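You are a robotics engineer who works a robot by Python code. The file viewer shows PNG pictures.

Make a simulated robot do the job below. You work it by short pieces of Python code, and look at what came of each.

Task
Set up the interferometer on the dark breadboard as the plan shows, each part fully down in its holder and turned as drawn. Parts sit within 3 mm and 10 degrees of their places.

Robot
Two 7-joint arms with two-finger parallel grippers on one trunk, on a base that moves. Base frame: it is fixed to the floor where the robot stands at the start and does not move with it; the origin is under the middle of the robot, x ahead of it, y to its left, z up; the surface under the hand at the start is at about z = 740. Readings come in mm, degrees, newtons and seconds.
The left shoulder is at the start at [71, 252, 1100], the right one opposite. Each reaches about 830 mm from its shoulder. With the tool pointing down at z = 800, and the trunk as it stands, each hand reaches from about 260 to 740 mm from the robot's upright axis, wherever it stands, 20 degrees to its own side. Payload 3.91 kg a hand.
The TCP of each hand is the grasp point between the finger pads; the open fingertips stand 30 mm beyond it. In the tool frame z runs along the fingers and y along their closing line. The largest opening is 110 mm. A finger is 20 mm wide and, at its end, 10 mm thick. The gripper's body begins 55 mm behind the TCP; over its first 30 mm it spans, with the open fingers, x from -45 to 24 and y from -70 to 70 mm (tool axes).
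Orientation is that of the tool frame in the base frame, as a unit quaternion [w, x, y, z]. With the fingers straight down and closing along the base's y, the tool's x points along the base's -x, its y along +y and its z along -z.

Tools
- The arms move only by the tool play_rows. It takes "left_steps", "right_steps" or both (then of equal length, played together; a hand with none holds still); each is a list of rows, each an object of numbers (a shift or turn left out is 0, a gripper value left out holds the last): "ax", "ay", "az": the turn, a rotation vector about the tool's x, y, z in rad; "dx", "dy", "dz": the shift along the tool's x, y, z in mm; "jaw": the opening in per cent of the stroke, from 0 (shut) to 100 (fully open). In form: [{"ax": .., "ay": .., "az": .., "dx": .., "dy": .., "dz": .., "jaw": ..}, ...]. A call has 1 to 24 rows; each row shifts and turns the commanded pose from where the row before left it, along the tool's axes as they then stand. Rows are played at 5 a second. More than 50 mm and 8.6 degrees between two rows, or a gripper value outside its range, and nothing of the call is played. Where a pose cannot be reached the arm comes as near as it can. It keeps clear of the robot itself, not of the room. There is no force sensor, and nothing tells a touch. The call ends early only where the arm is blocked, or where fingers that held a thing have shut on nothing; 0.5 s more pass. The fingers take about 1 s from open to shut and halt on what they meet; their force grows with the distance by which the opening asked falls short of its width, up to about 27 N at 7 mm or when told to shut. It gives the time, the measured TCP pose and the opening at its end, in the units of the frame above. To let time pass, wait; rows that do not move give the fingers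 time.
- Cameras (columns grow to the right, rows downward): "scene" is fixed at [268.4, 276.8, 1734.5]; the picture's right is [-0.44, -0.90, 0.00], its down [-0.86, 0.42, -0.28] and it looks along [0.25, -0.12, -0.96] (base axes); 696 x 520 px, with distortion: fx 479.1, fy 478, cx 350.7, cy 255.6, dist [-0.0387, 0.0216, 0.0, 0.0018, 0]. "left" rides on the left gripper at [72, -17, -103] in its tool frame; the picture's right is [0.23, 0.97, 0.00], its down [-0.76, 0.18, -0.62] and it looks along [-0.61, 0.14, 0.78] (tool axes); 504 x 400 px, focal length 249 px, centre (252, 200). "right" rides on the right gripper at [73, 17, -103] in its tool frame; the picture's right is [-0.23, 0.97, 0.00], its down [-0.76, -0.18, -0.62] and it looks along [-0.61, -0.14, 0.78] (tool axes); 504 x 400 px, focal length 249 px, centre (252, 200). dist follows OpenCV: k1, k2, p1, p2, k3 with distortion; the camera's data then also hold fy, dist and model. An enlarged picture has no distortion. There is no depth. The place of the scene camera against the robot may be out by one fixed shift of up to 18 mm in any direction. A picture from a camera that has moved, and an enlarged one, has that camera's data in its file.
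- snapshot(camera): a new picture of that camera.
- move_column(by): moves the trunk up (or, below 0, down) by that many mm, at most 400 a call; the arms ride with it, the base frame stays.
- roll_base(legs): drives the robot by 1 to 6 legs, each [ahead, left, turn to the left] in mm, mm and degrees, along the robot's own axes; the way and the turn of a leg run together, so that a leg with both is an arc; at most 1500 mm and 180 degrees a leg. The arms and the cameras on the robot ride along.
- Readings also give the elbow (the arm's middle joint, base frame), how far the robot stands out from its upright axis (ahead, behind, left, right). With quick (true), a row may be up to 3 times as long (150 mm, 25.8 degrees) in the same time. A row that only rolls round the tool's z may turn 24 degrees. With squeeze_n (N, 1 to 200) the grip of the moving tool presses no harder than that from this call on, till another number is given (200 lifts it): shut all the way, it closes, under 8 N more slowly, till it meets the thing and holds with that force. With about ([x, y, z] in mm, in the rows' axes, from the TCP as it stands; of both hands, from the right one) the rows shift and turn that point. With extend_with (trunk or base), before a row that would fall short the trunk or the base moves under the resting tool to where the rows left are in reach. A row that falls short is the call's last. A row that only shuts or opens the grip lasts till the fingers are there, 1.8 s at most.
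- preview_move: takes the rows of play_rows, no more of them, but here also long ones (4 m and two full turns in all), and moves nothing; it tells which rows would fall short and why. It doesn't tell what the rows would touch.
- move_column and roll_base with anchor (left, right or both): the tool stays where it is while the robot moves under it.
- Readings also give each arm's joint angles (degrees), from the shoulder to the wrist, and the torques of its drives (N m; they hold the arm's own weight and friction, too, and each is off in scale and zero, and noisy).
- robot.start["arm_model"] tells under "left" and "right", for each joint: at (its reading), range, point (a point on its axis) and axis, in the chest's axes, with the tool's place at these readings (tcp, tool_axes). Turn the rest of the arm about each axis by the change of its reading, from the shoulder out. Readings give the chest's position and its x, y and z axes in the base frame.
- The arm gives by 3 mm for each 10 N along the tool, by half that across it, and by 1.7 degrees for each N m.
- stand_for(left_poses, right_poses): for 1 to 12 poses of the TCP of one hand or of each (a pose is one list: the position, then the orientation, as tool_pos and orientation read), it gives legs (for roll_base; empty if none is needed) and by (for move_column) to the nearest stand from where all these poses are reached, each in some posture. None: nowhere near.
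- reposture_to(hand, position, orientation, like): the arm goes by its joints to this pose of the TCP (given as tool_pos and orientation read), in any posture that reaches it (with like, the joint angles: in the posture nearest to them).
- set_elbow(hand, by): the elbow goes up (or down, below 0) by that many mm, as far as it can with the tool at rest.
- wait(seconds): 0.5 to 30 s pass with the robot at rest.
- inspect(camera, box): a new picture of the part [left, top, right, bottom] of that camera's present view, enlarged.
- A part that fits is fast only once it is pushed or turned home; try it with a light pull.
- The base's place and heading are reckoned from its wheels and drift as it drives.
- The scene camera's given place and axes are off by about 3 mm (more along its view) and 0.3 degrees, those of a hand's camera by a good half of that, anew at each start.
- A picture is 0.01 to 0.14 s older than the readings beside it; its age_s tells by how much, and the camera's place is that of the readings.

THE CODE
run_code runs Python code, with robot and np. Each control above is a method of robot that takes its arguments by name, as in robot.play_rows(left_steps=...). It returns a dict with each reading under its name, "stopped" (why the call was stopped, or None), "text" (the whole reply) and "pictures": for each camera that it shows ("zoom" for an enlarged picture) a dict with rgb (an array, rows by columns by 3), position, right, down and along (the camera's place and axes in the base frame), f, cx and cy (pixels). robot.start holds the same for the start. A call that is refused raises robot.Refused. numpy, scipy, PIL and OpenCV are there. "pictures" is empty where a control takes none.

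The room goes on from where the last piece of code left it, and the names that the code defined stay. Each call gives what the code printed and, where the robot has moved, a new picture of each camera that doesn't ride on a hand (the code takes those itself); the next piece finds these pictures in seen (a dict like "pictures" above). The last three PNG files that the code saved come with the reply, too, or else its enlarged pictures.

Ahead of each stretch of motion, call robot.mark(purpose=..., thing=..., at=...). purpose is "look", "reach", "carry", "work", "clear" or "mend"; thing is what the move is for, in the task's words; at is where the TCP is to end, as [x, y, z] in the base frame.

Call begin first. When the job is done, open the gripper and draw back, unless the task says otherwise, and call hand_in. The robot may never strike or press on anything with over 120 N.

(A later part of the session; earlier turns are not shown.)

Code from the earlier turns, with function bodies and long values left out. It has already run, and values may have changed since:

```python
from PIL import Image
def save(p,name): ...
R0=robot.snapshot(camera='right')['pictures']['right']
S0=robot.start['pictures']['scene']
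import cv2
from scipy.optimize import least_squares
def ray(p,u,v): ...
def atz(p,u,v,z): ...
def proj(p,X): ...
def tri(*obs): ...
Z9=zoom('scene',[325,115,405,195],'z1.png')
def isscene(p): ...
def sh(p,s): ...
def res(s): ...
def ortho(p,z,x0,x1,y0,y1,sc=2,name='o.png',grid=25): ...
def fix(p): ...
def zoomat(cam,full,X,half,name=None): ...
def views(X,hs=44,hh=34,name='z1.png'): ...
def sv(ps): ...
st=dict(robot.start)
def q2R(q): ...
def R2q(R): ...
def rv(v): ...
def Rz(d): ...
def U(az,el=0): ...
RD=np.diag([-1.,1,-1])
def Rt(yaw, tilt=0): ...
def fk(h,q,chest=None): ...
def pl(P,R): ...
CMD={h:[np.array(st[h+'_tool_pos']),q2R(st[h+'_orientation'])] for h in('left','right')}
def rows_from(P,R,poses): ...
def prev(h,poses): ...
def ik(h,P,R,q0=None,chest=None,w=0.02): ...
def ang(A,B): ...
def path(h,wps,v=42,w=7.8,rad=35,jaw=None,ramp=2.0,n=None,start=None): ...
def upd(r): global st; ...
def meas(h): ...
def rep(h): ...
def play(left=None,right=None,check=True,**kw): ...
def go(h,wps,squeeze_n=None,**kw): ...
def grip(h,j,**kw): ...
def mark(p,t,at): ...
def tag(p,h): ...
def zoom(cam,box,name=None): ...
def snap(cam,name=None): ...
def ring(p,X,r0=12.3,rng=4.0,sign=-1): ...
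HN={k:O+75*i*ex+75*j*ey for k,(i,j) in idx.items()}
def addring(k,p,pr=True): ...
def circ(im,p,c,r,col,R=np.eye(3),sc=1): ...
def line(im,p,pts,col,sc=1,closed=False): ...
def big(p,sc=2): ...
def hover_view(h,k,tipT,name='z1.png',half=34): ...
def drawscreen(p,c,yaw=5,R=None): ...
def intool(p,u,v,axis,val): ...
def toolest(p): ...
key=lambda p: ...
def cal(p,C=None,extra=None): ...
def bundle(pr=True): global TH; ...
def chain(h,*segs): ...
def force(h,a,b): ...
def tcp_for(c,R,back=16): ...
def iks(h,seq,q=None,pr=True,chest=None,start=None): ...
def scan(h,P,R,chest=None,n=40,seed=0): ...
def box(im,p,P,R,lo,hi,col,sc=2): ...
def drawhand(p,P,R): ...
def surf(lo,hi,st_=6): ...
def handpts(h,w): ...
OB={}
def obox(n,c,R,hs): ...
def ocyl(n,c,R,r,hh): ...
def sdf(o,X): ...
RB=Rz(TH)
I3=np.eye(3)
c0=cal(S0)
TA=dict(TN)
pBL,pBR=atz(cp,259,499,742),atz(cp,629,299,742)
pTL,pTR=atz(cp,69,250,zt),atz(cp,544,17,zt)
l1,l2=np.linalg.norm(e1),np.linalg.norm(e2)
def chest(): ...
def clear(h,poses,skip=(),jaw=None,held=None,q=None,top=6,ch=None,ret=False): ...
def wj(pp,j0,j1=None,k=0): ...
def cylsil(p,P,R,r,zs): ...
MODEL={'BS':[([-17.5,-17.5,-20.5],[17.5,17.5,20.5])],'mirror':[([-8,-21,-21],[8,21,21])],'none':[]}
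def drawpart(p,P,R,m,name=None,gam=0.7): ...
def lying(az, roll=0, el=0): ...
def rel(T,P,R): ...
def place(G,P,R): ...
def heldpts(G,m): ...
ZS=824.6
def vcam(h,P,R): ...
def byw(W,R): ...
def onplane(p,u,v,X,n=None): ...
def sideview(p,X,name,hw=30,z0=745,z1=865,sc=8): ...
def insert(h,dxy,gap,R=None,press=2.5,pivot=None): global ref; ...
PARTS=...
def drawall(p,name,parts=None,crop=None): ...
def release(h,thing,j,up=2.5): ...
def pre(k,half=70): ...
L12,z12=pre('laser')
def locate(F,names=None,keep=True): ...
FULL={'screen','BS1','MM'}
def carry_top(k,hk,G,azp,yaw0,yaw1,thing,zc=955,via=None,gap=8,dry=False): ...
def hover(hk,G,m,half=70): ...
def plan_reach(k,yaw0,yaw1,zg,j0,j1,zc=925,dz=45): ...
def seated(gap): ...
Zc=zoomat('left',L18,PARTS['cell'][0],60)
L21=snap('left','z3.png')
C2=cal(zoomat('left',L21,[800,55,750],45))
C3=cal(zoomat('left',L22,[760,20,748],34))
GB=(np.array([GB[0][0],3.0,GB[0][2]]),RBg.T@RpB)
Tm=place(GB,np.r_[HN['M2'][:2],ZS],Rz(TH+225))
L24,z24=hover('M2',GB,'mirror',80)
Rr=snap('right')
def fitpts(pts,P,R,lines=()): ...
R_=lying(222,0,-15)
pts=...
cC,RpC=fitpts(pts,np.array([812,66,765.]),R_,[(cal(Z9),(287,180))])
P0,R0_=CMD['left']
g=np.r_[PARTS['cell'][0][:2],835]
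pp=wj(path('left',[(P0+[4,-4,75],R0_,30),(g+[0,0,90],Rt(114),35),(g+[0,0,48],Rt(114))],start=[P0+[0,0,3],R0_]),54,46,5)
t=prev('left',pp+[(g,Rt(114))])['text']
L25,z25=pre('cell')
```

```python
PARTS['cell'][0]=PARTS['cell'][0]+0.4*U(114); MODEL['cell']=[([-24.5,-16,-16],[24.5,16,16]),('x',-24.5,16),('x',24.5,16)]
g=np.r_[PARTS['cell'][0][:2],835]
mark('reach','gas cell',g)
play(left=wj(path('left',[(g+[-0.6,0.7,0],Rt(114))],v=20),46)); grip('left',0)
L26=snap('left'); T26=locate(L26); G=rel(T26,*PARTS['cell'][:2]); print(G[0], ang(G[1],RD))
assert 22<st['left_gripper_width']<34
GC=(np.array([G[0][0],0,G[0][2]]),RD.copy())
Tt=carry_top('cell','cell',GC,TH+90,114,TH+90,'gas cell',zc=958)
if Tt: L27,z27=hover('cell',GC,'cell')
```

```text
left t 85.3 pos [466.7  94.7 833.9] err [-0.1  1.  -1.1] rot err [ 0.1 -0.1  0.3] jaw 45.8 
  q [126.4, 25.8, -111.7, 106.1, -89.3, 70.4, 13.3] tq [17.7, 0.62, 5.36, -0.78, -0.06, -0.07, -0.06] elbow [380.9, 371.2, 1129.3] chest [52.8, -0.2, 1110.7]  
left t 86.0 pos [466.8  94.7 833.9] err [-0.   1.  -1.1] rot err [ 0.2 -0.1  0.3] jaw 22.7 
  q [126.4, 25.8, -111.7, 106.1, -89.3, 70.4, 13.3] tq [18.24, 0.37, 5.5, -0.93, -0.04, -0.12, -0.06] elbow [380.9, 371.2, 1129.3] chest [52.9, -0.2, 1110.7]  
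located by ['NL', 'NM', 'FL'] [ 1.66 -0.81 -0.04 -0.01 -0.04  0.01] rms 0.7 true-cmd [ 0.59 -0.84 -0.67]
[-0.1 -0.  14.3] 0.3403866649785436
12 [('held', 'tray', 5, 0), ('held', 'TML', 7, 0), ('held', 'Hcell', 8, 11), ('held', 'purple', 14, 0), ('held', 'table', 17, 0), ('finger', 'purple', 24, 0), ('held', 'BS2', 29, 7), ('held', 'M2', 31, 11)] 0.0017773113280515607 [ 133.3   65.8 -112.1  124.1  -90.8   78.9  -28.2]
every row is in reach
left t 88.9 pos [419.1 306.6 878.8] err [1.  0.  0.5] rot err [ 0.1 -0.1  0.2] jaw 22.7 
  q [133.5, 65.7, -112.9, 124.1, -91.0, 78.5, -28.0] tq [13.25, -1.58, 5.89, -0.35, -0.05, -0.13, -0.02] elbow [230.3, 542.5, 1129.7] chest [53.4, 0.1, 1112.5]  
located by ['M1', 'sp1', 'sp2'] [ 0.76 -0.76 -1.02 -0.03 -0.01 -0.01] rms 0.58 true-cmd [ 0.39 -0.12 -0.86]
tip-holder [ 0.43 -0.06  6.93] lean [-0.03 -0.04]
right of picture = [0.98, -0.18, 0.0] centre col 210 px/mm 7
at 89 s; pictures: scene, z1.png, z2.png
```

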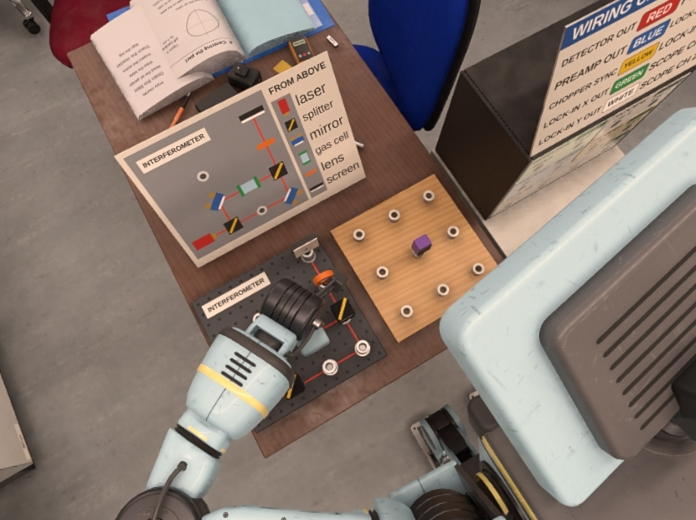

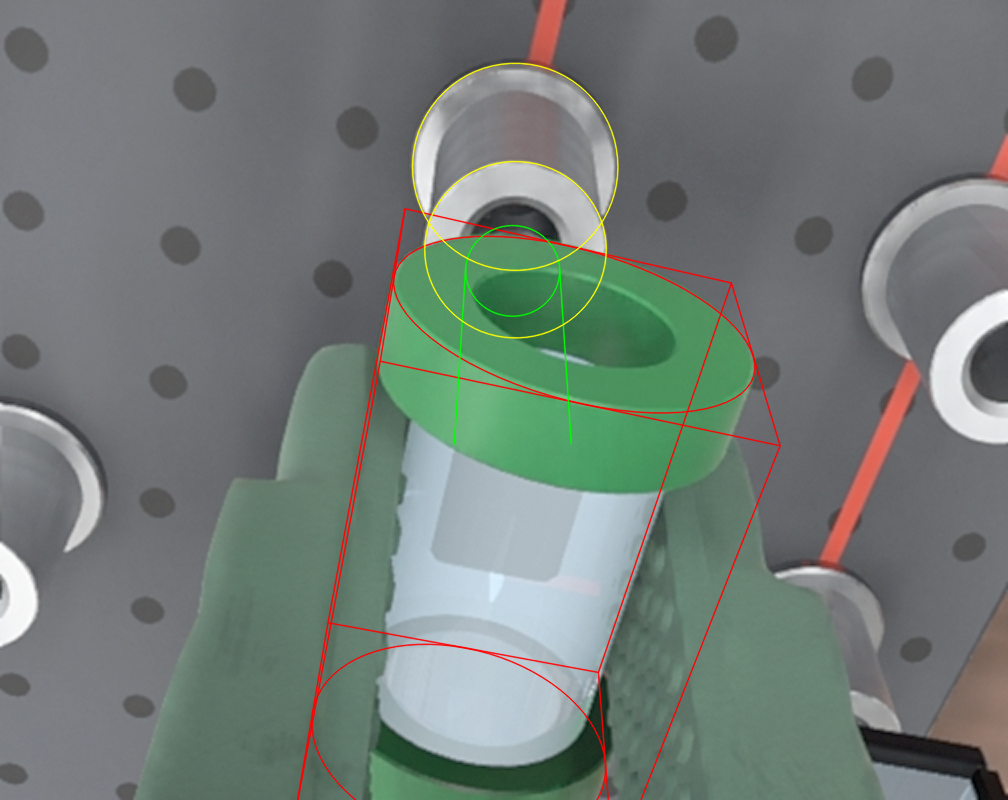

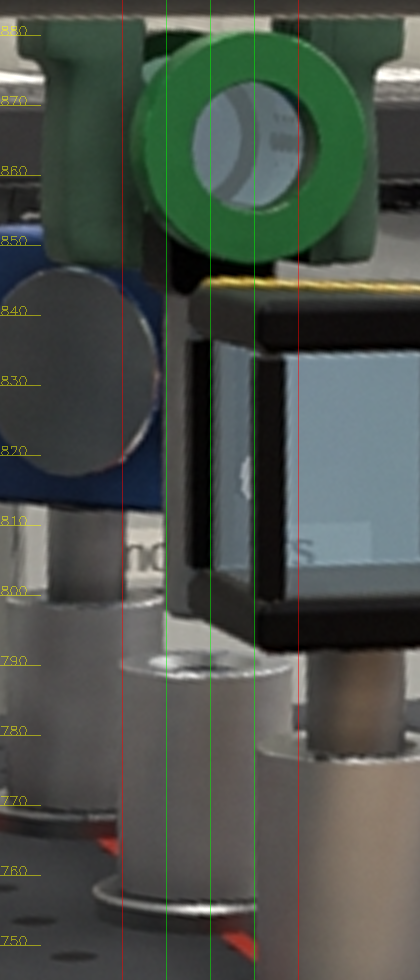

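```python
mark('carry','gas cell',Tt[0]); insert('left',[-0.4,0],7.2); seated(7.2)
obox('cellP',np.r_[HN['cell'][:2],ZS],Rz(TH+90),[24.5,16,16]); FULL.add('cell'); PARTS.pop('cell')
p=cal(L21); im=cv2.resize(p['rgb'],None,fx=4,fy=4,interpolation=cv2.INTER_CUBIC)
line(im,p,[pBR+(pBL-pBR)*.3,pBR,pBR+(pTR-pBR)*.4],(255,0,0),4); line(im,p,[pBR,pBR+RB[:,0]*150],(0,255,0),4)
Image.fromarray(im[:700,400:1600]).save('z1.png'); drawpart(C3,cC,RpC,'mirror','z2.png')
im=drawpart(cal(Z9),cC,RpC,'mirror'); Image.fromarray(im).save('z3.png')
print(atz(C2,232,147,742),atz(C2,163,399,742), st['trunk travel left (down, up)'], st['stands out'])
```

```text
left t 90.9 pos [418.4 306.1 839.7] err [ 0.7 -0.5  2.5] rot err [0.2 0.1 0.2] jaw 22.7 
  q [128.4, 64.5, -114.4, 122.8, -95.9, 74.4, -27.1] tq [11.25, -1.17, 4.15, -0.41, -0.15, -0.62, -0.12] elbow [238.3, 539.4, 1115.7] chest [52.9, 0.1, 1112.6]  
force [-1.7  1.6  7.6] sank 39.1 expected 38.6
[790.9  57.  742. ] [729.6  51.8 742. ] [-366.0, 148.0] [476.0, 302.0, 614.0, 647.0]
at 91 s; pictures: scene, z1.png, z2.png, z3.png
```

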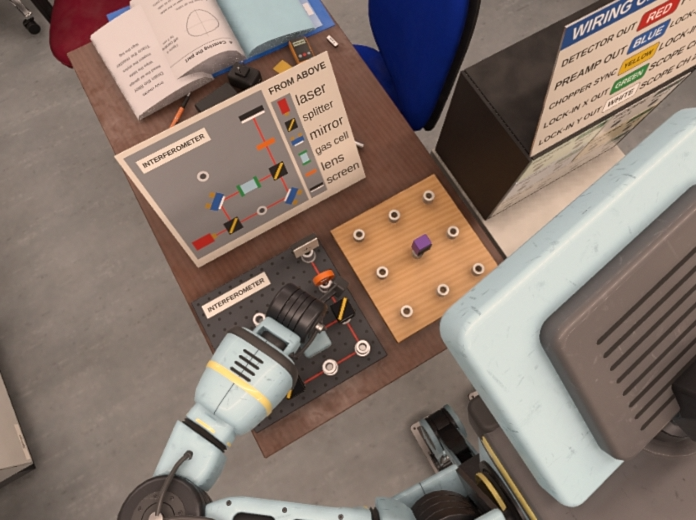

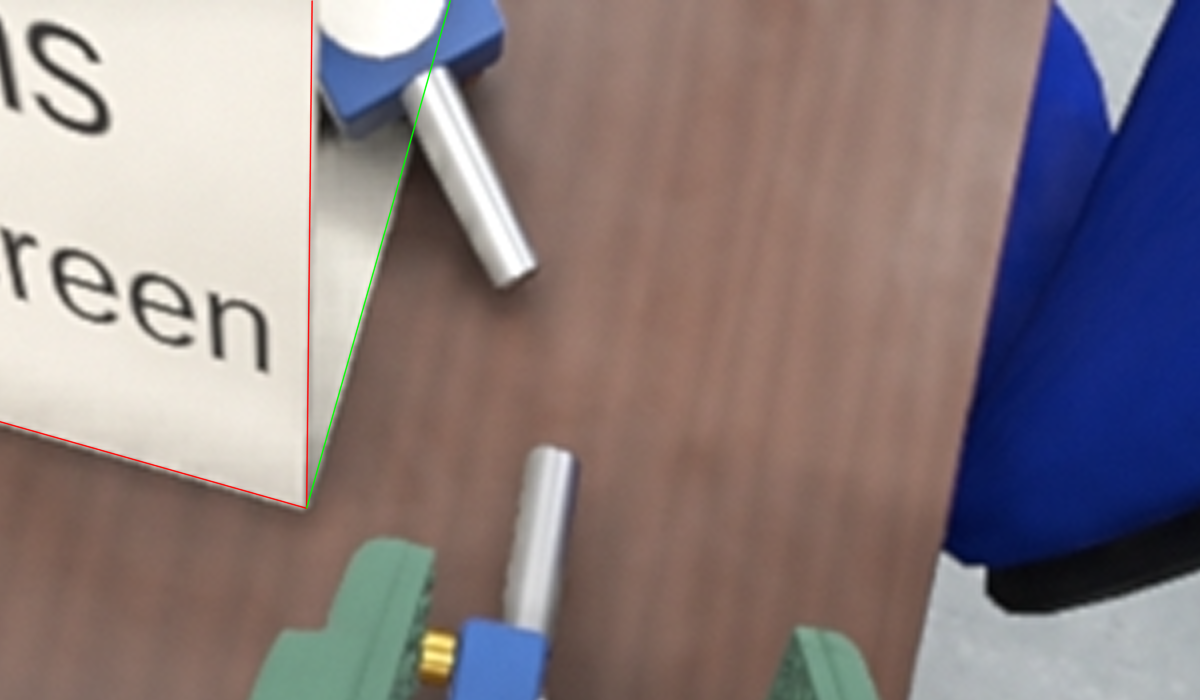

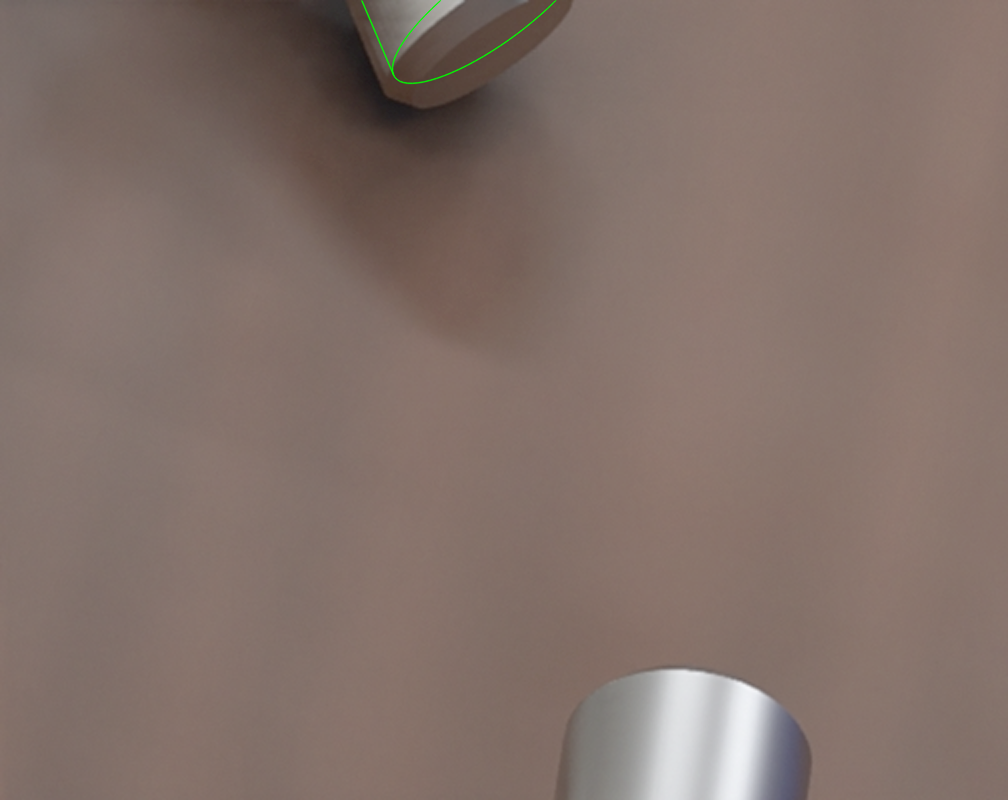

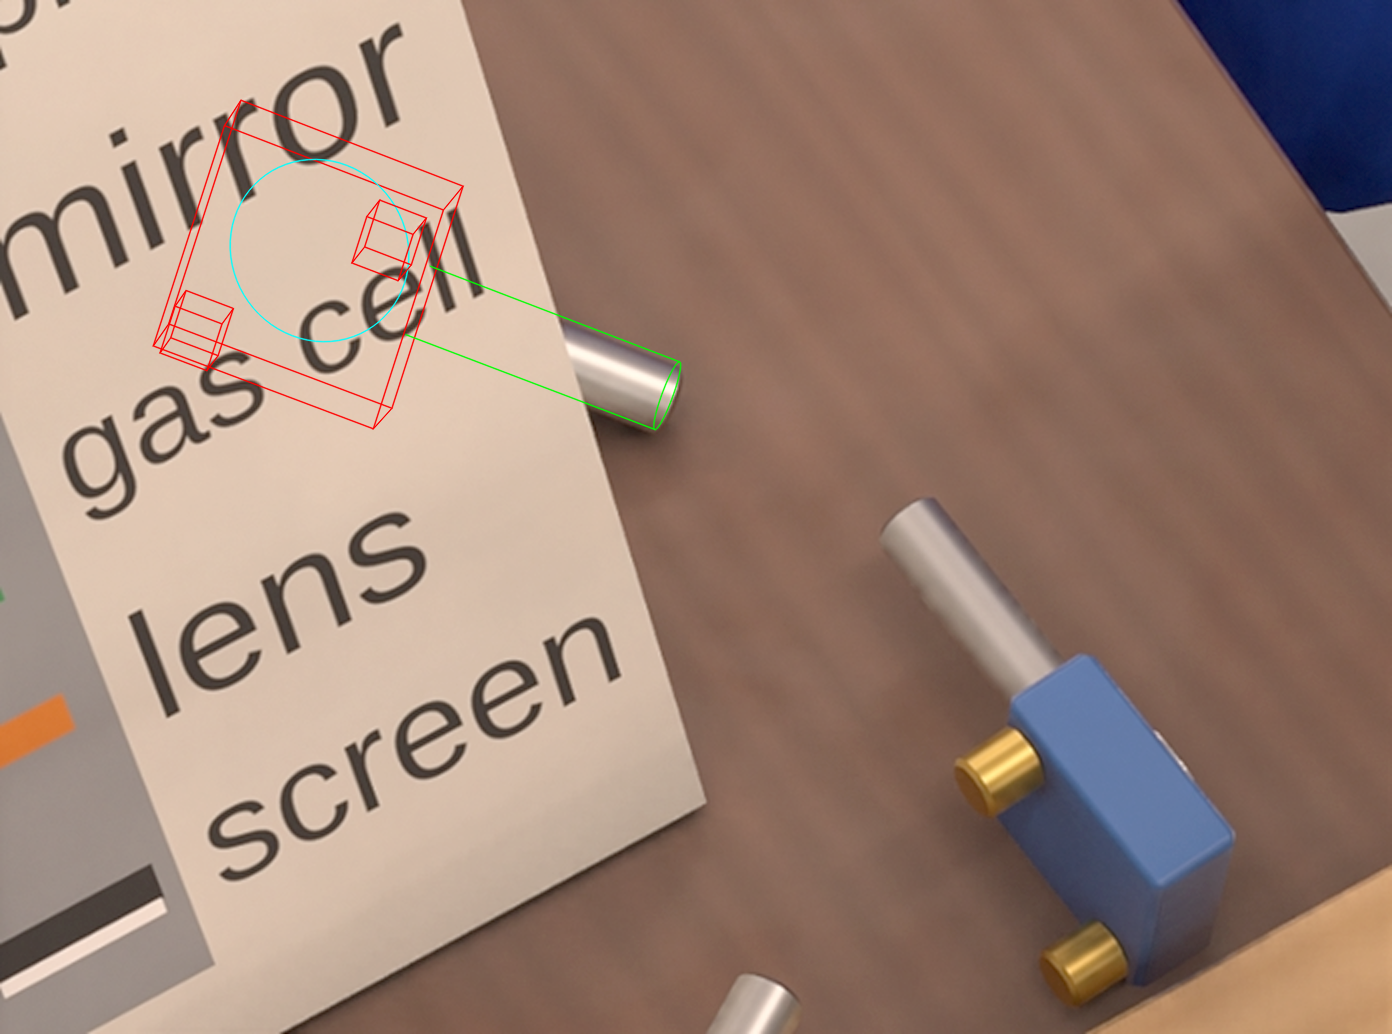

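```python
cC=cC+[-0.7,0,1.3]
obox('foot',(pBL+pBR)/2+RB@[90,0,-1],RB,[90,l1/2,1.2]); obox('headC',cC+RpC@[-9,0,0],RpC,[16,21,21])
obox('chair',[950,-330,700],RB,[220,220,200])
aC=RpC[:,2]; print(np.degrees(np.arctan2(aC[1],aC[0])),np.degrees(np.arcsin(aC[2])))
def handclear(h,P,R,w,skip=()):
    G={k:(v@R.T+P,0) for k,v in handpts(h,w).items()}; G['wrist']=(np.array([P-R[:,2]*s for s in(125,145,165,190)]),np.array([38,40,45,55]))
    return sorted([(round(float((sdf(o,X)-r).min()),1),g,k) for g,(X,r) in G.items() for k,o in OB.items() if k in('plan','box','sign','table','foot','headC','chair','tray','TFR','TFM') and k not in skip])
def graspC(yaw,tilt,side,s=-47,cam=0,roll=0):
    R=Rz(yaw)@rv([np.radians(roll),0,0])@Rt(0,tilt)@(Rz(180) if cam else I3); c=cC+aC*s
    for back in np.arange(18,34,0.5):
        P=c-R[:,2]*back
        if (handpts('left',side)['finger']@R.T+P)[:,2].min()>743: break
    return P,R,back
for cam in(0,1):
  for yaw in(50,35,20):
    for tilt in(20,30,40,50,60):
        P,R,back=graspC(yaw,tilt,30,cam=cam); hc=[x for x in handclear('left',P,R,30) if not(x[1]=='finger' and x[2] in('table','foot'))]; W=P-190*R[:,2]
        if hc[0][0]>3: print(cam,yaw,tilt,back,hc[:3],W,robot.stand_for(left_poses=[pl(P,R)])['text'].replace('\n',' '))
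```

```text
49.84690291724832 16.56322062671364
0 35 40 28.0 [(6.2, 'body', 'plan'), (10.2, 'finger', 'headC'), (10.4, 'finger', 'plan')] [660.9 -44.4 918.3] legs: [[0.0, 0.0, -30.0]] by: -100.0
0 35 50 29.5 [(11.5, 'cam', 'table'), (11.5, 'finger', 'headC'), (11.9, 'wrist', 'box')] [637.9 -60.5 892.4] legs: [[0.0, 0.0, -30.0]] by: -100.0
1 35 40 28.0 [(10.2, 'finger', 'headC'), (10.4, 'finger', 'plan'), (14.9, 'body', 'plan')] [660.9 -44.4 918.3] legs: [[0.0, 0.0, -30.0]] by: -100.0
1 35 50 29.5 [(11.5, 'finger', 'headC'), (11.9, 'wrist', 'box'), (12.9, 'finger', 'plan')] [637.9 -60.5 892.4] legs: [[0.0, 0.0, -30.0]] by: -100.0
1 20 60 31.0 [(4.1, 'finger', 'plan'), (8.1, 'finger', 'headC'), (15.3, 'body', 'table')] [595.8 -29.5 861.8] legs: [[0.0, 0.0, -15.0]] by: -200.0
at 91 s; pictures: scene
```

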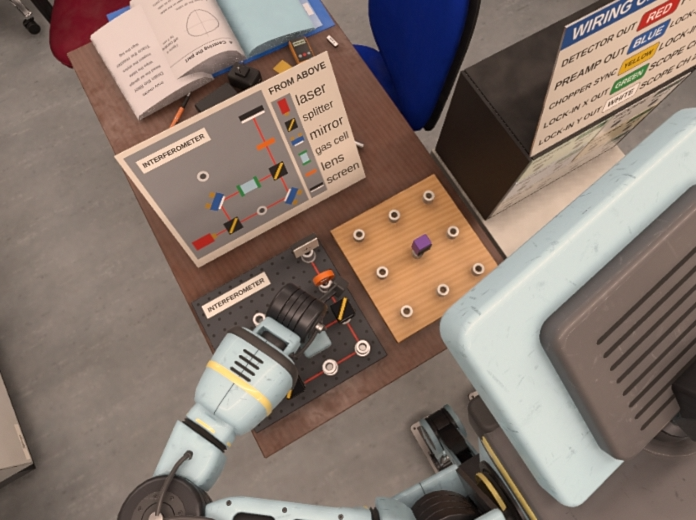

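```python
def contact(P,R):
    ss=np.arange(-67,-21,.5); X=(cC+aC*ss[:,None]-P)@R; m=(np.abs(X[:,0])<10)&(X[:,2]<28.5); return m.sum()*.5, (30-X[m,2]).max() if m.any() else 0
res_=[]
for cam in(0,1):
  for yaw in(25,30,35,40,45,50):
    for tilt in(20,25,30,35,40,45,50):
      for roll in(0,5,10,15):
        for s in(-48,-42):
          P,R,back=graspC(yaw,tilt,28,s,cam,roll); cl,dep=contact(P,R)
          if cl<12: continue
          hc=[x for x in handclear('left',P,R,28,skip=('headC','chair','tray','TFR','TFM','foot')) if not(x[1]=='finger' and x[2]=='table')]
          sc=min(x[0]*(1.6 if x[1]=='finger' else 1) for x in hc)
          res_.append((sc,cam,yaw,tilt,roll,s,round(np.degrees(np.arcsin(R[:,1]@aC))),cl,round(dep,1),hc[:3],(P-190*R[:,2]).round()))
res_.sort(key=lambda x:-x[0])
for cam in(0,1):
    for r in [r for r in res_ if r[1]==cam][:9]: print(r)
print('knee',tri((cal(L12),385,80),(c0,445,428)),'toe',atz(c0,410,428,10),atz(cal(L12),335,40,10),atz(c0,468,398,10))
Image.fromarray(big(snap('right'))).save('z1.png'); Image.fromarray(big(L12)).save('z2.png'); Image.fromarray(big(R0)).save('z3.png')
```

```text
(11.3, 0, 30, 50, 0, -42, 19, np.float64(15.5), np.float64(9.3), [(8.2, 'finger', 'plan'), (11.3, 'body', 'plan'), (11.3, 'cam', 'table')], array([635., -44., 892.]))
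(11.3, 0, 35, 50, 0, -42, 14, np.float64(15.0), np.float64(9.3), [(11.3, 'cam', 'table'), (11.8, 'finger', 'plan'), (13.8, 'body', 'plan')], array([643., -56., 892.]))
(10.2, 0, 40, 45, 0, -42, 9, np.float64(16.0), np.float64(8.9), [(10.2, 'body', 'plan'), (11.7, 'wrist', 'box'), (13.6, 'finger', 'plan')], array([661., -59., 906.]))
(9.7, 0, 40, 40, 0, -48, 9, np.float64(12.5), np.float64(6.3), [(9.7, 'body', 'plan'), (14.6, 'finger', 'plan'), (15.2, 'wrist', 'box')], array([668., -55., 918.]))
(7.840000000000001, 0, 25, 50, 0, -42, 24, np.float64(16.0), np.float64(9.0), [(4.9, 'finger', 'plan'), (9.6, 'body', 'plan'), (11.3, 'cam', 'table')], array([628., -31., 892.]))
(7.5, 0, 35, 45, 0, -42, 14, np.float64(16.0), np.float64(8.7), [(7.5, 'body', 'plan'), (10.3, 'finger', 'plan'), (22.9, 'wrist', 'box')], array([653., -48., 906.]))
(6.9, 0, 35, 40, 0, -48, 14, np.float64(12.5), np.float64(6.1), [(6.9, 'body', 'plan'), (11.9, 'finger', 'plan'), (25.4, 'wrist', 'box')], array([660., -45., 918.]))
(6.1, 0, 45, 40, 0, -42, 5, np.float64(17.0), np.float64(8.2), [(6.1, 'body', 'plan'), (10.5, 'wrist', 'box'), (14.1, 'cam', 'box')], array([681., -59., 918.]))
(5.7, 0, 30, 45, 0, -42, 19, np.float64(16.5), np.float64(8.5), [(5.7, 'body', 'plan'), (7.2, 'finger', 'plan'), (24.4, 'cam', 'table')], array([646., -37., 906.]))
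(16.2, 1, 35, 50, 0, -42, -14, np.float64(15.0), np.float64(9.3), [(11.8, 'finger', 'plan'), (16.2, 'wrist', 'box'), (18.9, 'body', 'plan')], array([643., -56., 892.]))
(15.6, 1, 35, 40, 0, -48, -14, np.float64(12.5), np.float64(6.1), [(11.9, 'finger', 'plan'), (15.6, 'body', 'plan'), (16.8, 'cam', 'plan')], array([660., -45., 918.]))
(15.2, 1, 40, 40, 0, -48, -9, np.float64(12.5), np.float64(6.3), [(14.6, 'finger', 'plan'), (15.2, 'wrist', 'box'), (18.2, 'cam', 'plan')], array([668., -55., 918.]))
(14.7, 1, 35, 45, 0, -42, -14, np.float64(16.0), np.float64(8.7), [(10.3, 'finger', 'plan'), (14.7, 'body', 'plan'), (22.9, 'wrist', 'box')], array([653., -48., 906.]))
(13.12, 1, 30, 50, 0, -42, -19, np.float64(15.5), np.float64(9.3), [(8.2, 'finger', 'plan'), (16.2, 'body', 'plan'), (29.1, 'wrist', 'box')], array([635., -44., 892.]))
(12.9, 1, 30, 40, 0, -48, -19, np.float64(12.5), np.float64(6.0), [(8.9, 'finger', 'plan'), (12.9, 'body', 'plan'), (15.4, 'cam', 'plan')], array([654., -35., 918.]))
(12.0, 1, 40, 40, 0, -42, -9, np.float64(17.5), np.float64(8.3), [(12.0, 'cam', 'plan'), (12.0, 'finger', 'plan'), (12.4, 'body', 'plan')], array([672., -50., 918.]))
(11.7, 1, 40, 45, 0, -42, -9, np.float64(16.0), np.float64(8.9), [(11.7, 'wrist', 'box'), (13.6, 'finger', 'plan'), (17.3, 'body', 'plan')], array([661., -59., 906.]))
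(11.520000000000001, 1, 30, 45, 0, -42, -19, np.float64(16.5), np.float64(8.5), [(7.2, 'finger', 'plan'), (11.6, 'body', 'plan'), (21.8, 'cam', 'plan')], array([646., -37., 906.]))
knee (array([107.1, 114.1, 454.5]), array([9.5, 9.5])) toe [ 87.5 156.1  10. ] [ 97.5 101.6  10. ] [ 87.1 -70.4  10. ]
at 91 s; pictures: z1.png, z2.png, z3.png
```

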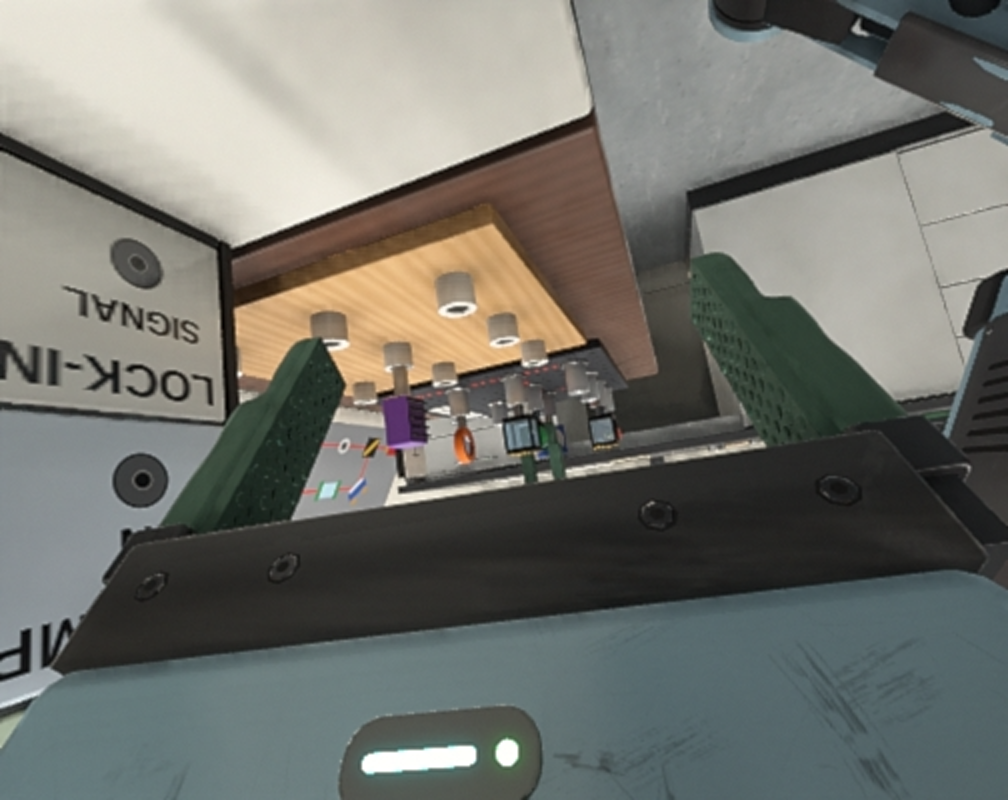

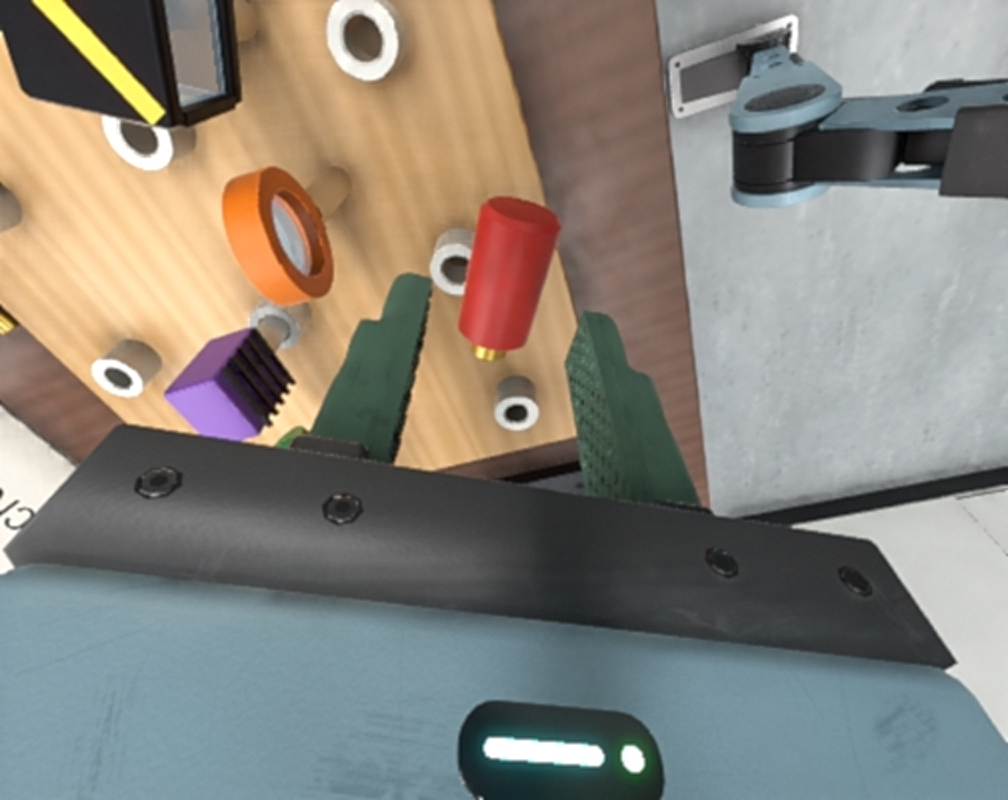

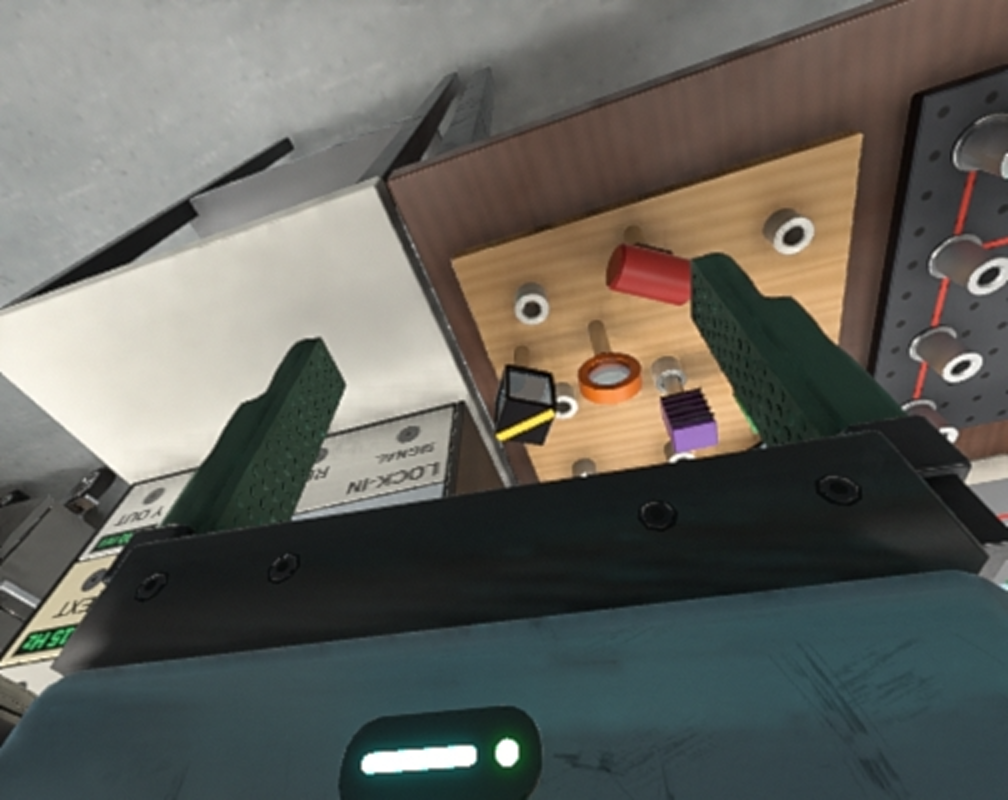

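```python
PC,RC,back=graspC(37,45,26,-45,1); print(PC,contact(PC,RC),handclear('left',PC,RC,26)[:7])
gM=np.r_[HN['M1'][:2],838]
for yaw in(49.5,-130.5):
    for t in(0,20):
        R=Rz(49.5)@Rt(0,t)@(I3 if yaw>0 else Rz(180))
        print(yaw,t,robot.stand_for(left_poses=[pl(PC,RC)],right_poses=[pl(gM,R),pl(gM+[0,0,60],R)])['text'].replace('\n',' '),'| right only',robot.stand_for(right_poses=[pl(gM,R),pl(gM+[0,0,60],R)])['text'].replace('\n',' '))
def chs(dx,dy,hd=0,dz=0):
    c,C=chest(); return (Rz(hd)@c+[dx,dy,dz],Rz(hd)@C)
qB=np.array([113.0,-0.1,-116.6,72.2,-137.3,65.2,104.7])
for b in[(70,0,0),(90,0,0),(110,0,0),(130,0,0),(90,-50,0),(120,50,0),(60,0,-10)]:
    ch=chs(*b); print(b,end=' '); clear('left',[(PC,RC)],jaw=26,q=qB,ch=ch,top=9,skip=('table','foot','headC'))
    for t in(0,20): q,e=ik('right',gM+[0,0,40],Rt(49.5,t),[105.4,-23,-90,74.3,75.6,-90.1,48],ch); print('     right',t,q,round(e,1))
```

```text
[761.4  25.7 771.3] (np.float64(14.0), np.float64(7.781061197243538)) [(3.0, 'finger', 'table'), (3.3, 'finger', 'foot'), (9.3, 'finger', 'headC'), (14.0, 'finger', 'plan'), (15.9, 'wrist', 'box'), (18.6, 'body', 'plan'), (26.6, 'cam', 'plan')]
49.5 0 legs: None by: None | right only legs: [[0.0, 75.0, 0.0]] by: 0.0
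49.5 20 legs: None by: None | right only legs: [[0.0, 75.0, 0.0]] by: 0.0
-130.5 0 legs: None by: None | right only legs: [[0.0, 75.0, 0.0]] by: 0.0
-130.5 20 legs: None by: None | right only legs: [[0.0, 75.0, 0.0]] by: 0.0
(70, 0, 0) clear: [('finger', 'plan', 14, 0), ('wrist', 'box', 16, 0), ('body', 'plan', 19, 0), ('cam', 'plan', 27, 0), ('wrist', 'chair', 39, 0), ('body', 'chair', 49, 0), ('body', 'box', 55, 0), ('body', 'tray', 59, 0), ('wrist', 'plan', 62, 0)] ikerr 0.0 q [ 105.4  -14.5 -112.1   33.4 -130.    72.2  103. ]
     right 0 [110.1 -23.  -90.   87.1  80.8 -90.1  60.3] 16.1
     right 20 [105.8 -21.  -90.9  98.9  59.2 -88.9  69.1] 0.0
(90, 0, 0) clear: [('finger', 'plan', 14, 0), ('wrist', 'box', 16, 0), ('body', 'plan', 19, 0), ('cam', 'plan', 27, 0), ('wrist', 'chair', 39, 0), ('body', 'chair', 49, 0), ('body', 'box', 55, 0), ('body', 'tray', 59, 0), ('wrist', 'plan', 62, 0)] ikerr 0.0 q [ 107.4  -10.3 -113.    45.1 -130.5   76.3  109.1]
     right 0 [109.2 -23.  -90.   90.3  80.1 -90.2  63.5] 20.1
     right 20 [105.3 -22.5 -91.5 100.6  58.7 -90.3  72. ] 0.0
(110, 0, 0) clear: [('finger', 'plan', 14, 0), ('wrist', 'box', 16, 0), ('body', 'plan', 19, 0), ('cam', 'plan', 27, 0), ('wrist', 'chair', 39, 0), ('body', 'chair', 49, 0), ('body', 'box', 55, 0), ('body', 'tray', 59, 0), ('wrist', 'plan', 62, 0)] ikerr 0.0 q [ 108.7   -7.6 -113.5   53.7 -130.9   79.6  113.8]
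     right 0 [108.1 -23.  -90.   93.5  79.2 -90.2  66.5] 24.8
     right 20 [ 99.6 -23.  -90.  103.1  54.2 -95.   72. ] 4.3
(130, 0, 0) clear: [('finger', 'plan', 14, 0), ('wrist', 'box', 16, 0), ('body', 'plan', 19, 0), ('cam', 'plan', 27, 0), ('wrist', 'chair', 39, 0), ('body', 'chair', 49, 0), ('body', 'box', 55, 0), ('body', 'tray', 59, 0), ('wrist', 'plan', 62, 0)] ikerr 0.0 q [ 109.6   -5.6 -114.    60.8 -131.3   82.5  117.9]
     right 0 [106.7 -23.  -90.   96.5  78.2 -90.4  69.3] 30.2
     right 20 [ 96.4 -23.  -90.  106.   51.7 -96.9  73.1] 11.4
(90, -50, 0) clear: [('finger', 'plan', 14, 0), ('wrist', 'box', 16, 0), ('body', 'plan', 19, 0), ('cam', 'plan', 27, 0), ('wrist', 'chair', 39, 0), ('body', 'chair', 49, 0), ('body', 'box', 55, 0), ('body', 'tray', 59, 0), ('wrist', 'plan', 62, 0)] ikerr 0.0 q [ 110.    -1.  -114.3   57.2 -131.4   76.4  112.5]
     right 0 [108.7 -23.  -90.   88.   78.8 -83.2  61.2] 54.9
     right 20 [101.5 -23.  -90.   96.1  55.1 -85.   66.8] 30.4
(120, 50, 0) clear: [('finger', 'plan', 14, 0), ('wrist', 'box', 16, 0), ('body', 'plan', 19, 0), ('cam', 'plan', 27, 0), ('wrist', 'chair', 39, 0), ('body', 'chair', 49, 0), ('body', 'box', 55, 0), ('body', 'tray', 59, 0), ('wrist', 'plan', 62, 0)] ikerr 0.0 q [ 106.1  -16.6 -112.7   42.8 -130.5   80.   111.4]
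     right 0 [106.  -21.7 -89.4 100.   78.5 -97.6  71.3] 0.0
     right 20 [103.6 -17.8 -92.2 114.1  57.3 -95.3  79.3] 0.0
(60, 0, -10) clear: [('finger', 'plan', 14, 0), ('wrist', 'box', 16, 0), ('body', 'plan', 19, 0), ('cam', 'plan', 27, 0), ('wrist', 'chair', 39, 0), ('body', 'chair', 49, 0), ('body', 'box', 55, 0), ('body', 'tray', 59, 0), ('wrist', 'plan', 62, 0)] ikerr 0.0 q [ 109.9    4.  -113.8   54.8 -129.4   77.8  114. ]
     right 0 [107.9 -23.  -90.   90.1  78.2 -83.7  53.2] 55.4
     right 20 [101.  -23.  -90.   97.4  56.2 -84.   58.4] 25.2
at 91 s; pictures: scene
```

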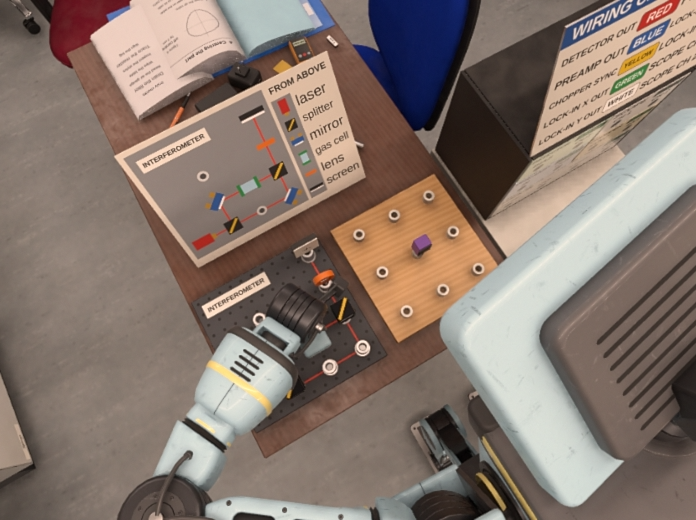

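```python
def shifted(poses,b):
    x,y,hd=st['robot x, y, heading']; o=np.array([x,y,0]); A=Rz(hd); o2=o+A@[b[0],b[1],0]; W=Rz(-b[2])
    return [(W@(np.array(p[0])-o2)+o,W@p[1]) for p in poses]
P0,R0_=CMD['left']; Ppre=PC-RC[:,2]*25+[-35,-3,30]
for b in[(40,0,-15),(60,0,-10),(60,0,-15),(80,0,-10),(80,0,-15),(100,0,-8),(100,0,0)]:
    seq=[(P0+[0,0,100],R0_)]+shifted([([560,80,950],Rt(170,-25)),([660,10,860],RC),(Ppre,RC),(PC,RC),(PC+[12,-10,0],RC)],b)
    print(b,prev('left',seq)['text']); clear('left',[([660,10,860],RC),(Ppre,RC),(PC,RC)],jaw=26,q=qB,ch=chs(*b),top=7,skip=('table','foot','headC'))
```

```text
(40, 0, -15) every row is in reach
clear: [('wrist', 'box', 6, 1), ('finger', 'plan', 7, 1), ('body', 'plan', 19, 2), ('cam', 'plan', 27, 2), ('wrist', 'sign', 27, 0), ('body', 'box', 33, 1), ('wrist', 'chair', 39, 2)] ikerr 0.0 q [ 111.6   10.3 -116.3   57.2 -127.2   76.6  115.7]
(60, 0, -10) every row is in reach
clear: [('wrist', 'box', 6, 1), ('finger', 'plan', 7, 1), ('body', 'plan', 19, 2), ('cam', 'plan', 27, 2), ('wrist', 'sign', 27, 0), ('body', 'box', 33, 1), ('wrist', 'chair', 39, 2)] ikerr 0.0 q [ 110.8    3.6 -115.7   54.8 -127.8   77.   114.6]
(60, 0, -15) every row is in reach
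clear: [('wrist', 'box', 6, 1), ('finger', 'plan', 7, 1), ('body', 'plan', 19, 2), ('cam', 'plan', 27, 2), ('wrist', 'sign', 27, 0), ('body', 'box', 33, 1), ('wrist', 'chair', 39, 2)] ikerr 0.0 q [ 112.7   12.1 -117.1   64.1 -127.7   79.1  119.8]
(80, 0, -10) every row is in reach
clear: [('wrist', 'box', 6, 1), ('finger', 'plan', 7, 1), ('body', 'plan', 19, 2), ('cam', 'plan', 27, 2), ('wrist', 'sign', 27, 0), ('body', 'box', 33, 1), ('wrist', 'chair', 39, 2)] ikerr 0.0 q [ 111.8    5.6 -116.4   61.9 -128.2   79.7  118.8]
(80, 0, -15) every row is in reach
clear: [('wrist', 'box', 6, 1), ('finger', 'plan', 7, 1), ('body', 'plan', 19, 2), ('cam', 'plan', 27, 2), ('wrist', 'sign', 27, 0), ('body', 'box', 33, 1), ('wrist', 'chair', 39, 2)] ikerr 0.0 q [ 113.6   13.5 -117.8   70.1 -128.    81.5  123.5]
(100, 0, -8) every row is in reach
clear: [('wrist', 'box', 6, 1), ('finger', 'plan', 7, 1), ('body', 'plan', 19, 2), ('cam', 'plan', 27, 2), ('wrist', 'sign', 27, 0), ('body', 'box', 33, 1), ('wrist', 'chair', 39, 2)] ikerr 0.0 q [ 112.1    4.  -116.5   64.8 -128.6   81.4  120.7]
(100, 0, 0) every row is in reach
clear: [('wrist', 'box', 6, 1), ('finger', 'plan', 7, 1), ('body', 'plan', 19, 2), ('cam', 'plan', 27, 2), ('wrist', 'sign', 27, 0), ('body', 'box', 33, 1), ('wrist', 'chair', 39, 2)] ikerr 0.0 q [ 108.8   -9.2 -114.9   49.7 -129.1   77.4  112.1]
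at 91 s; pictures: scene
```

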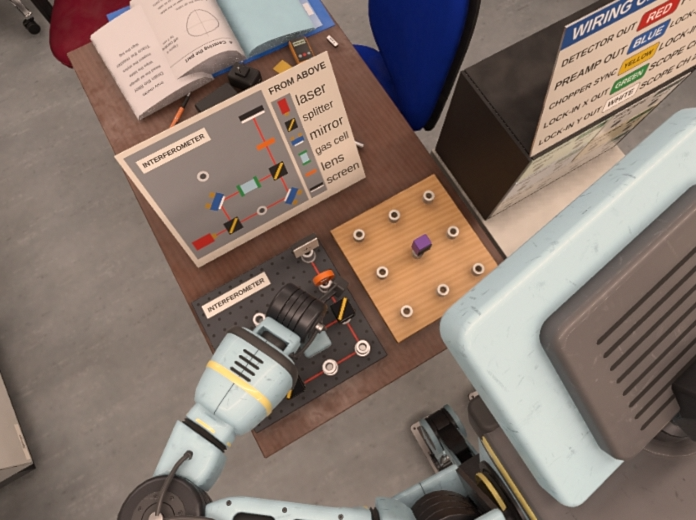

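```python
def Rc(yaw,t): return Rt(yaw+180,-t)
RpC2=Rz(-13)@RpC; gp=cC+aC*-45; cC2=gp+RpC2[:,2]*45; GC2=rel((PC,RC),cC2,RpC2); hp=heldpts(GC2,'mirror')
def cl2(P,R,held=True):
    G={k:(v@R.T+P,0) for k,v in HP.items()}; G['wrist']=(np.array([P-R[:,2]*s for s in(125,145,165,190)]),np.array([38,40,45,55]))
    if held: G['held']=(hp@R.T+P,0)
    return min((float((sdf(OB[k],X)-r).min()),g,k) for g,(X,r) in G.items() for k in('plan','box'))
HP=handpts('left',28)
for x,z,yaws in[(680,830,(5,10,15)),(720,810,(10,15,20)),(750,795,(15,20,25)),(760,790,(25,30,35))]:
    for yw in yaws:
        best=max((cl2(np.array([x,y,z]),Rc(yw,45))+(y,)) for y in range(-60,30,3)); print(x,z,yw,best)
W1=(np.array([680,-30,835.]),Rc(8,45)); W2=(np.array([752,-20,797.]),Rc(19,45)); W3=(PC+[-1,-3,18],Rc(35.5,45))
pa=path('left',[W2,W3+(6,),(PC,RC)],start=list(W1),v=8,w=2)
print([(round(cl2(P,R)[0]),)+cl2(P,R)[1:] for P,R,_ in pa])
```

```text
680 830 5 (45.781851466619614, 'held', 'plan', -18)
680 830 10 (38.019952632446916, 'wrist', 'box', -18)
680 830 15 (29.20425081380047, 'held', 'plan', -15)
720 810 10 (37.50009712141345, 'finger', 'plan', -15)
720 810 15 (30.773121182789783, 'finger', 'plan', -9)
720 810 20 (24.549455445341675, 'finger', 'plan', -3)
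750 795 15 (32.838660886812974, 'finger', 'plan', -6)
750 795 20 (27.186420529762486, 'finger', 'plan', 0)
750 795 25 (21.366297832236363, 'finger', 'plan', 6)
760 790 25 (22.291546056048347, 'finger', 'plan', 9)
760 790 30 (17.296620900951797, 'finger', 'plan', 15)
760 790 35 (12.524531060061088, 'finger', 'plan', 21)
[(30, 'wrist', 'box'), (29, 'wrist', 'box'), (27, 'wrist', 'box'), (25, 'wrist', 'box'), (22, 'wrist', 'box'), (20, 'wrist', 'box'), (18, 'wrist', 'box'), (17, 'wrist', 'box'), (15, 'wrist', 'box'), (14, 'wrist', 'box'), (14, 'wrist', 'box'), (12, 'wrist', 'box'), (12, 'wrist', 'box'), (12, 'wrist', 'box'), (13, 'wrist', 'box'), (13, 'wrist', 'box'), (14, 'wrist', 'box'), (14, 'finger', 'plan'), (12, 'finger', 'plan'), (12, 'finger', 'plan'), (13, 'finger', 'plan'), (13, 'finger', 'plan')]
at 91 s; pictures: none, as the robot has not moved
```

```python
ocyl('postC',cC+aC*-44.5,RpC,6.3,23.5)
P0,R0_=CMD['left']
pp=wj(path('left',[(P0+[0,0,75],R0_,30),([500,130,925],Rt(175,-22))],start=[P0+[0,0,2.5],R0_],w=8.3),42,28,5)
clear('left',pp)
b=(70,0,-10); PR_,RR_=CMD['right']
for f in(.5,1): clear('right',[(Rz(b[2]*f)@PR_+[b[0]*f,0,0],Rz(b[2]*f)@RR_)],ch=chs(b[0]*f,0,b[2]*f),top=3)
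release('left','gas cell',42)
mark('reach','mirror',PC); play(left=pp)
odo0=np.array(st['robot x, y, heading'])
r=robot.roll_base(legs=[[70,0,-10]]); upd(r); print(r['text'])
def ride(o0,o1):
    W=Rz(o1[2]-o0[2])
    for h in CMD: CMD[h]=[W@(CMD[h][0]-[o0[0],o0[1],0])+[o1[0],o1[1],0],W@CMD[h][1]]
ride(odo0,np.array(st['robot x, y, heading'])); rep('left'); rep('right')
L28=snap('left'); z=cal(L28); im=big(z)
for t in TA: circ(im,z,TA[t],12,(255,255,0),sc=2)
Image.fromarray(im).save('z1.png'); print(snap('scene')['position'],S0['position'])
```

```text
clear: [('finger', 'cellP', 5, 0), ('finger', 'Hcell', 33, 0), ('finger', 'BS2', 37, 5), ('finger', 'Hsp1', 44, 0), ('finger', 'M2', 46, 0), ('finger', 'lensP', 47, 7)] ikerr 0.0 q [ 131.1   37.1 -103.6  119.  -107.1   75.2   80.2]
clear: [('finger', 'box', 75, 0), ('finger', 'table2', 90, 0), ('body', 'box', 92, 0)] ikerr 0.0 q [ 86.4  83.2 -78.6 138.2  98.6 -43.7 -42.6]
clear: [('finger', 'box', 65, 0), ('body', 'box', 84, 0), ('finger', 'table2', 90, 0)] ikerr 0.0 q [ 86.4  83.2 -78.6 138.2  98.6 -43.7 -42.6]
left t 91.6 pos [419.1 306.1 839.4] err [ 1.4 -0.5 -0.3] rot err [0.2 0.1 0.2] jaw 41.8 
  q [128.4, 64.4, -114.3, 122.7, -95.8, 74.4, -27.1] tq [12.81, -0.59, 5.38, 0.11, -0.11, -0.14, -0.06] elbow [237.9, 539.4, 1116.1] chest [53.4, 0.0, 1112.4]  
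left t 94.8 pos [500.7 129.2 924.8] err [ 0.7 -0.8 -0.2] rot err [-0.3  0.2  0. ] jaw 27.9 
  q [132.4, 37.0, -104.7, 118.9, -106.2, 74.2, 80.4] tq [16.59, 0.47, 5.67, -1.25, -0.51, -0.25, -0.07] elbow [346.4, 430.1, 1155.1] chest [54.8, -0.3, 1111.4]  
t: 97.6
left_tool_pos: [533.0, 96.9, 926.1]
left_orientation: [0.016, 0.979, -0.073, 0.188]
left_gripper_width: 27.9
left_joint angles: [132.5, 37.1, -104.7, 119.0, -106.2, 74.1, 80.2]
left_joint torques: [16.79, -0.18, 5.78, -1.42, -0.39, -0.1, -0.12]
left_elbow: [399.4, 409.0, 1153.8]
right_tool_pos: [341.8, -239.5, 860.6]
right_orientation: [0.274, -0.607, 0.709, 0.232]
right_gripper_width: 109.9
right_joint angles: [86.3, 83.6, -78.3, 138.5, 98.7, -43.5, -42.6]
right_joint torques: [8.03, 6.02, 7.01, 2.16, 0.19, 0.18, 0.15]
right_elbow: [115.1, -583.8, 1070.5]
trunk travel left (down, up): [-366.0, 149.0]
robot x, y, heading: [24.7, -5.1, -3.9]
stands out: [552.0, 302.0, 499.0, 647.0]
chest position: [78.3, -2.4, 1111.7]
chest axes: [[0.8671, -0.0553, -0.495], [0.0636, 0.998, 0.0], [0.494, -0.0315, 0.8689]]
stopped in leg 1: the robot was blocked (the scanner: something stands in the base's way); the commanded pose is now the measured one
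left t 97.6 pos [533.   96.9 926.1] err [-1.1  8.   1.1] rot err [-0.2  0.3  0.2] jaw 27.9 
  q [132.5, 37.1, -104.7, 119.0, -106.2, 74.1, 80.2] tq [16.79, -0.18, 5.78, -1.42, -0.39, -0.1, -0.12] elbow [399.4, 409.0, 1153.8] chest [78.3, -2.4, 1111.7] STOP stopped in leg 1: the robot was blocked (the scanner: something stands in the base's way); the commanded pose is now the measured one
right t 97.6 pos [ 341.8 -239.5  860.6] err [-0.6  7.9  1.8] rot err [ 0.  -0.2 -0.1] jaw 109.9 
  q [86.3, 83.6, -78.3, 138.5, 98.7, -43.5, -42.6] tq [8.03, 6.02, 7.01, 2.16, 0.19, 0.18, 0.15] elbow [115.1, -583.8, 1070.5] chest [78.3, -2.4, 1111.7] STOP stopped in leg 1: the robot was blocked (the scanner: something stands in the base's way); the commanded pose is now the measured one
[ 279.3  284.4 1731.9] [ 279.3  284.4 1731.9]
at 98 s; pictures: scene, z1.png
```

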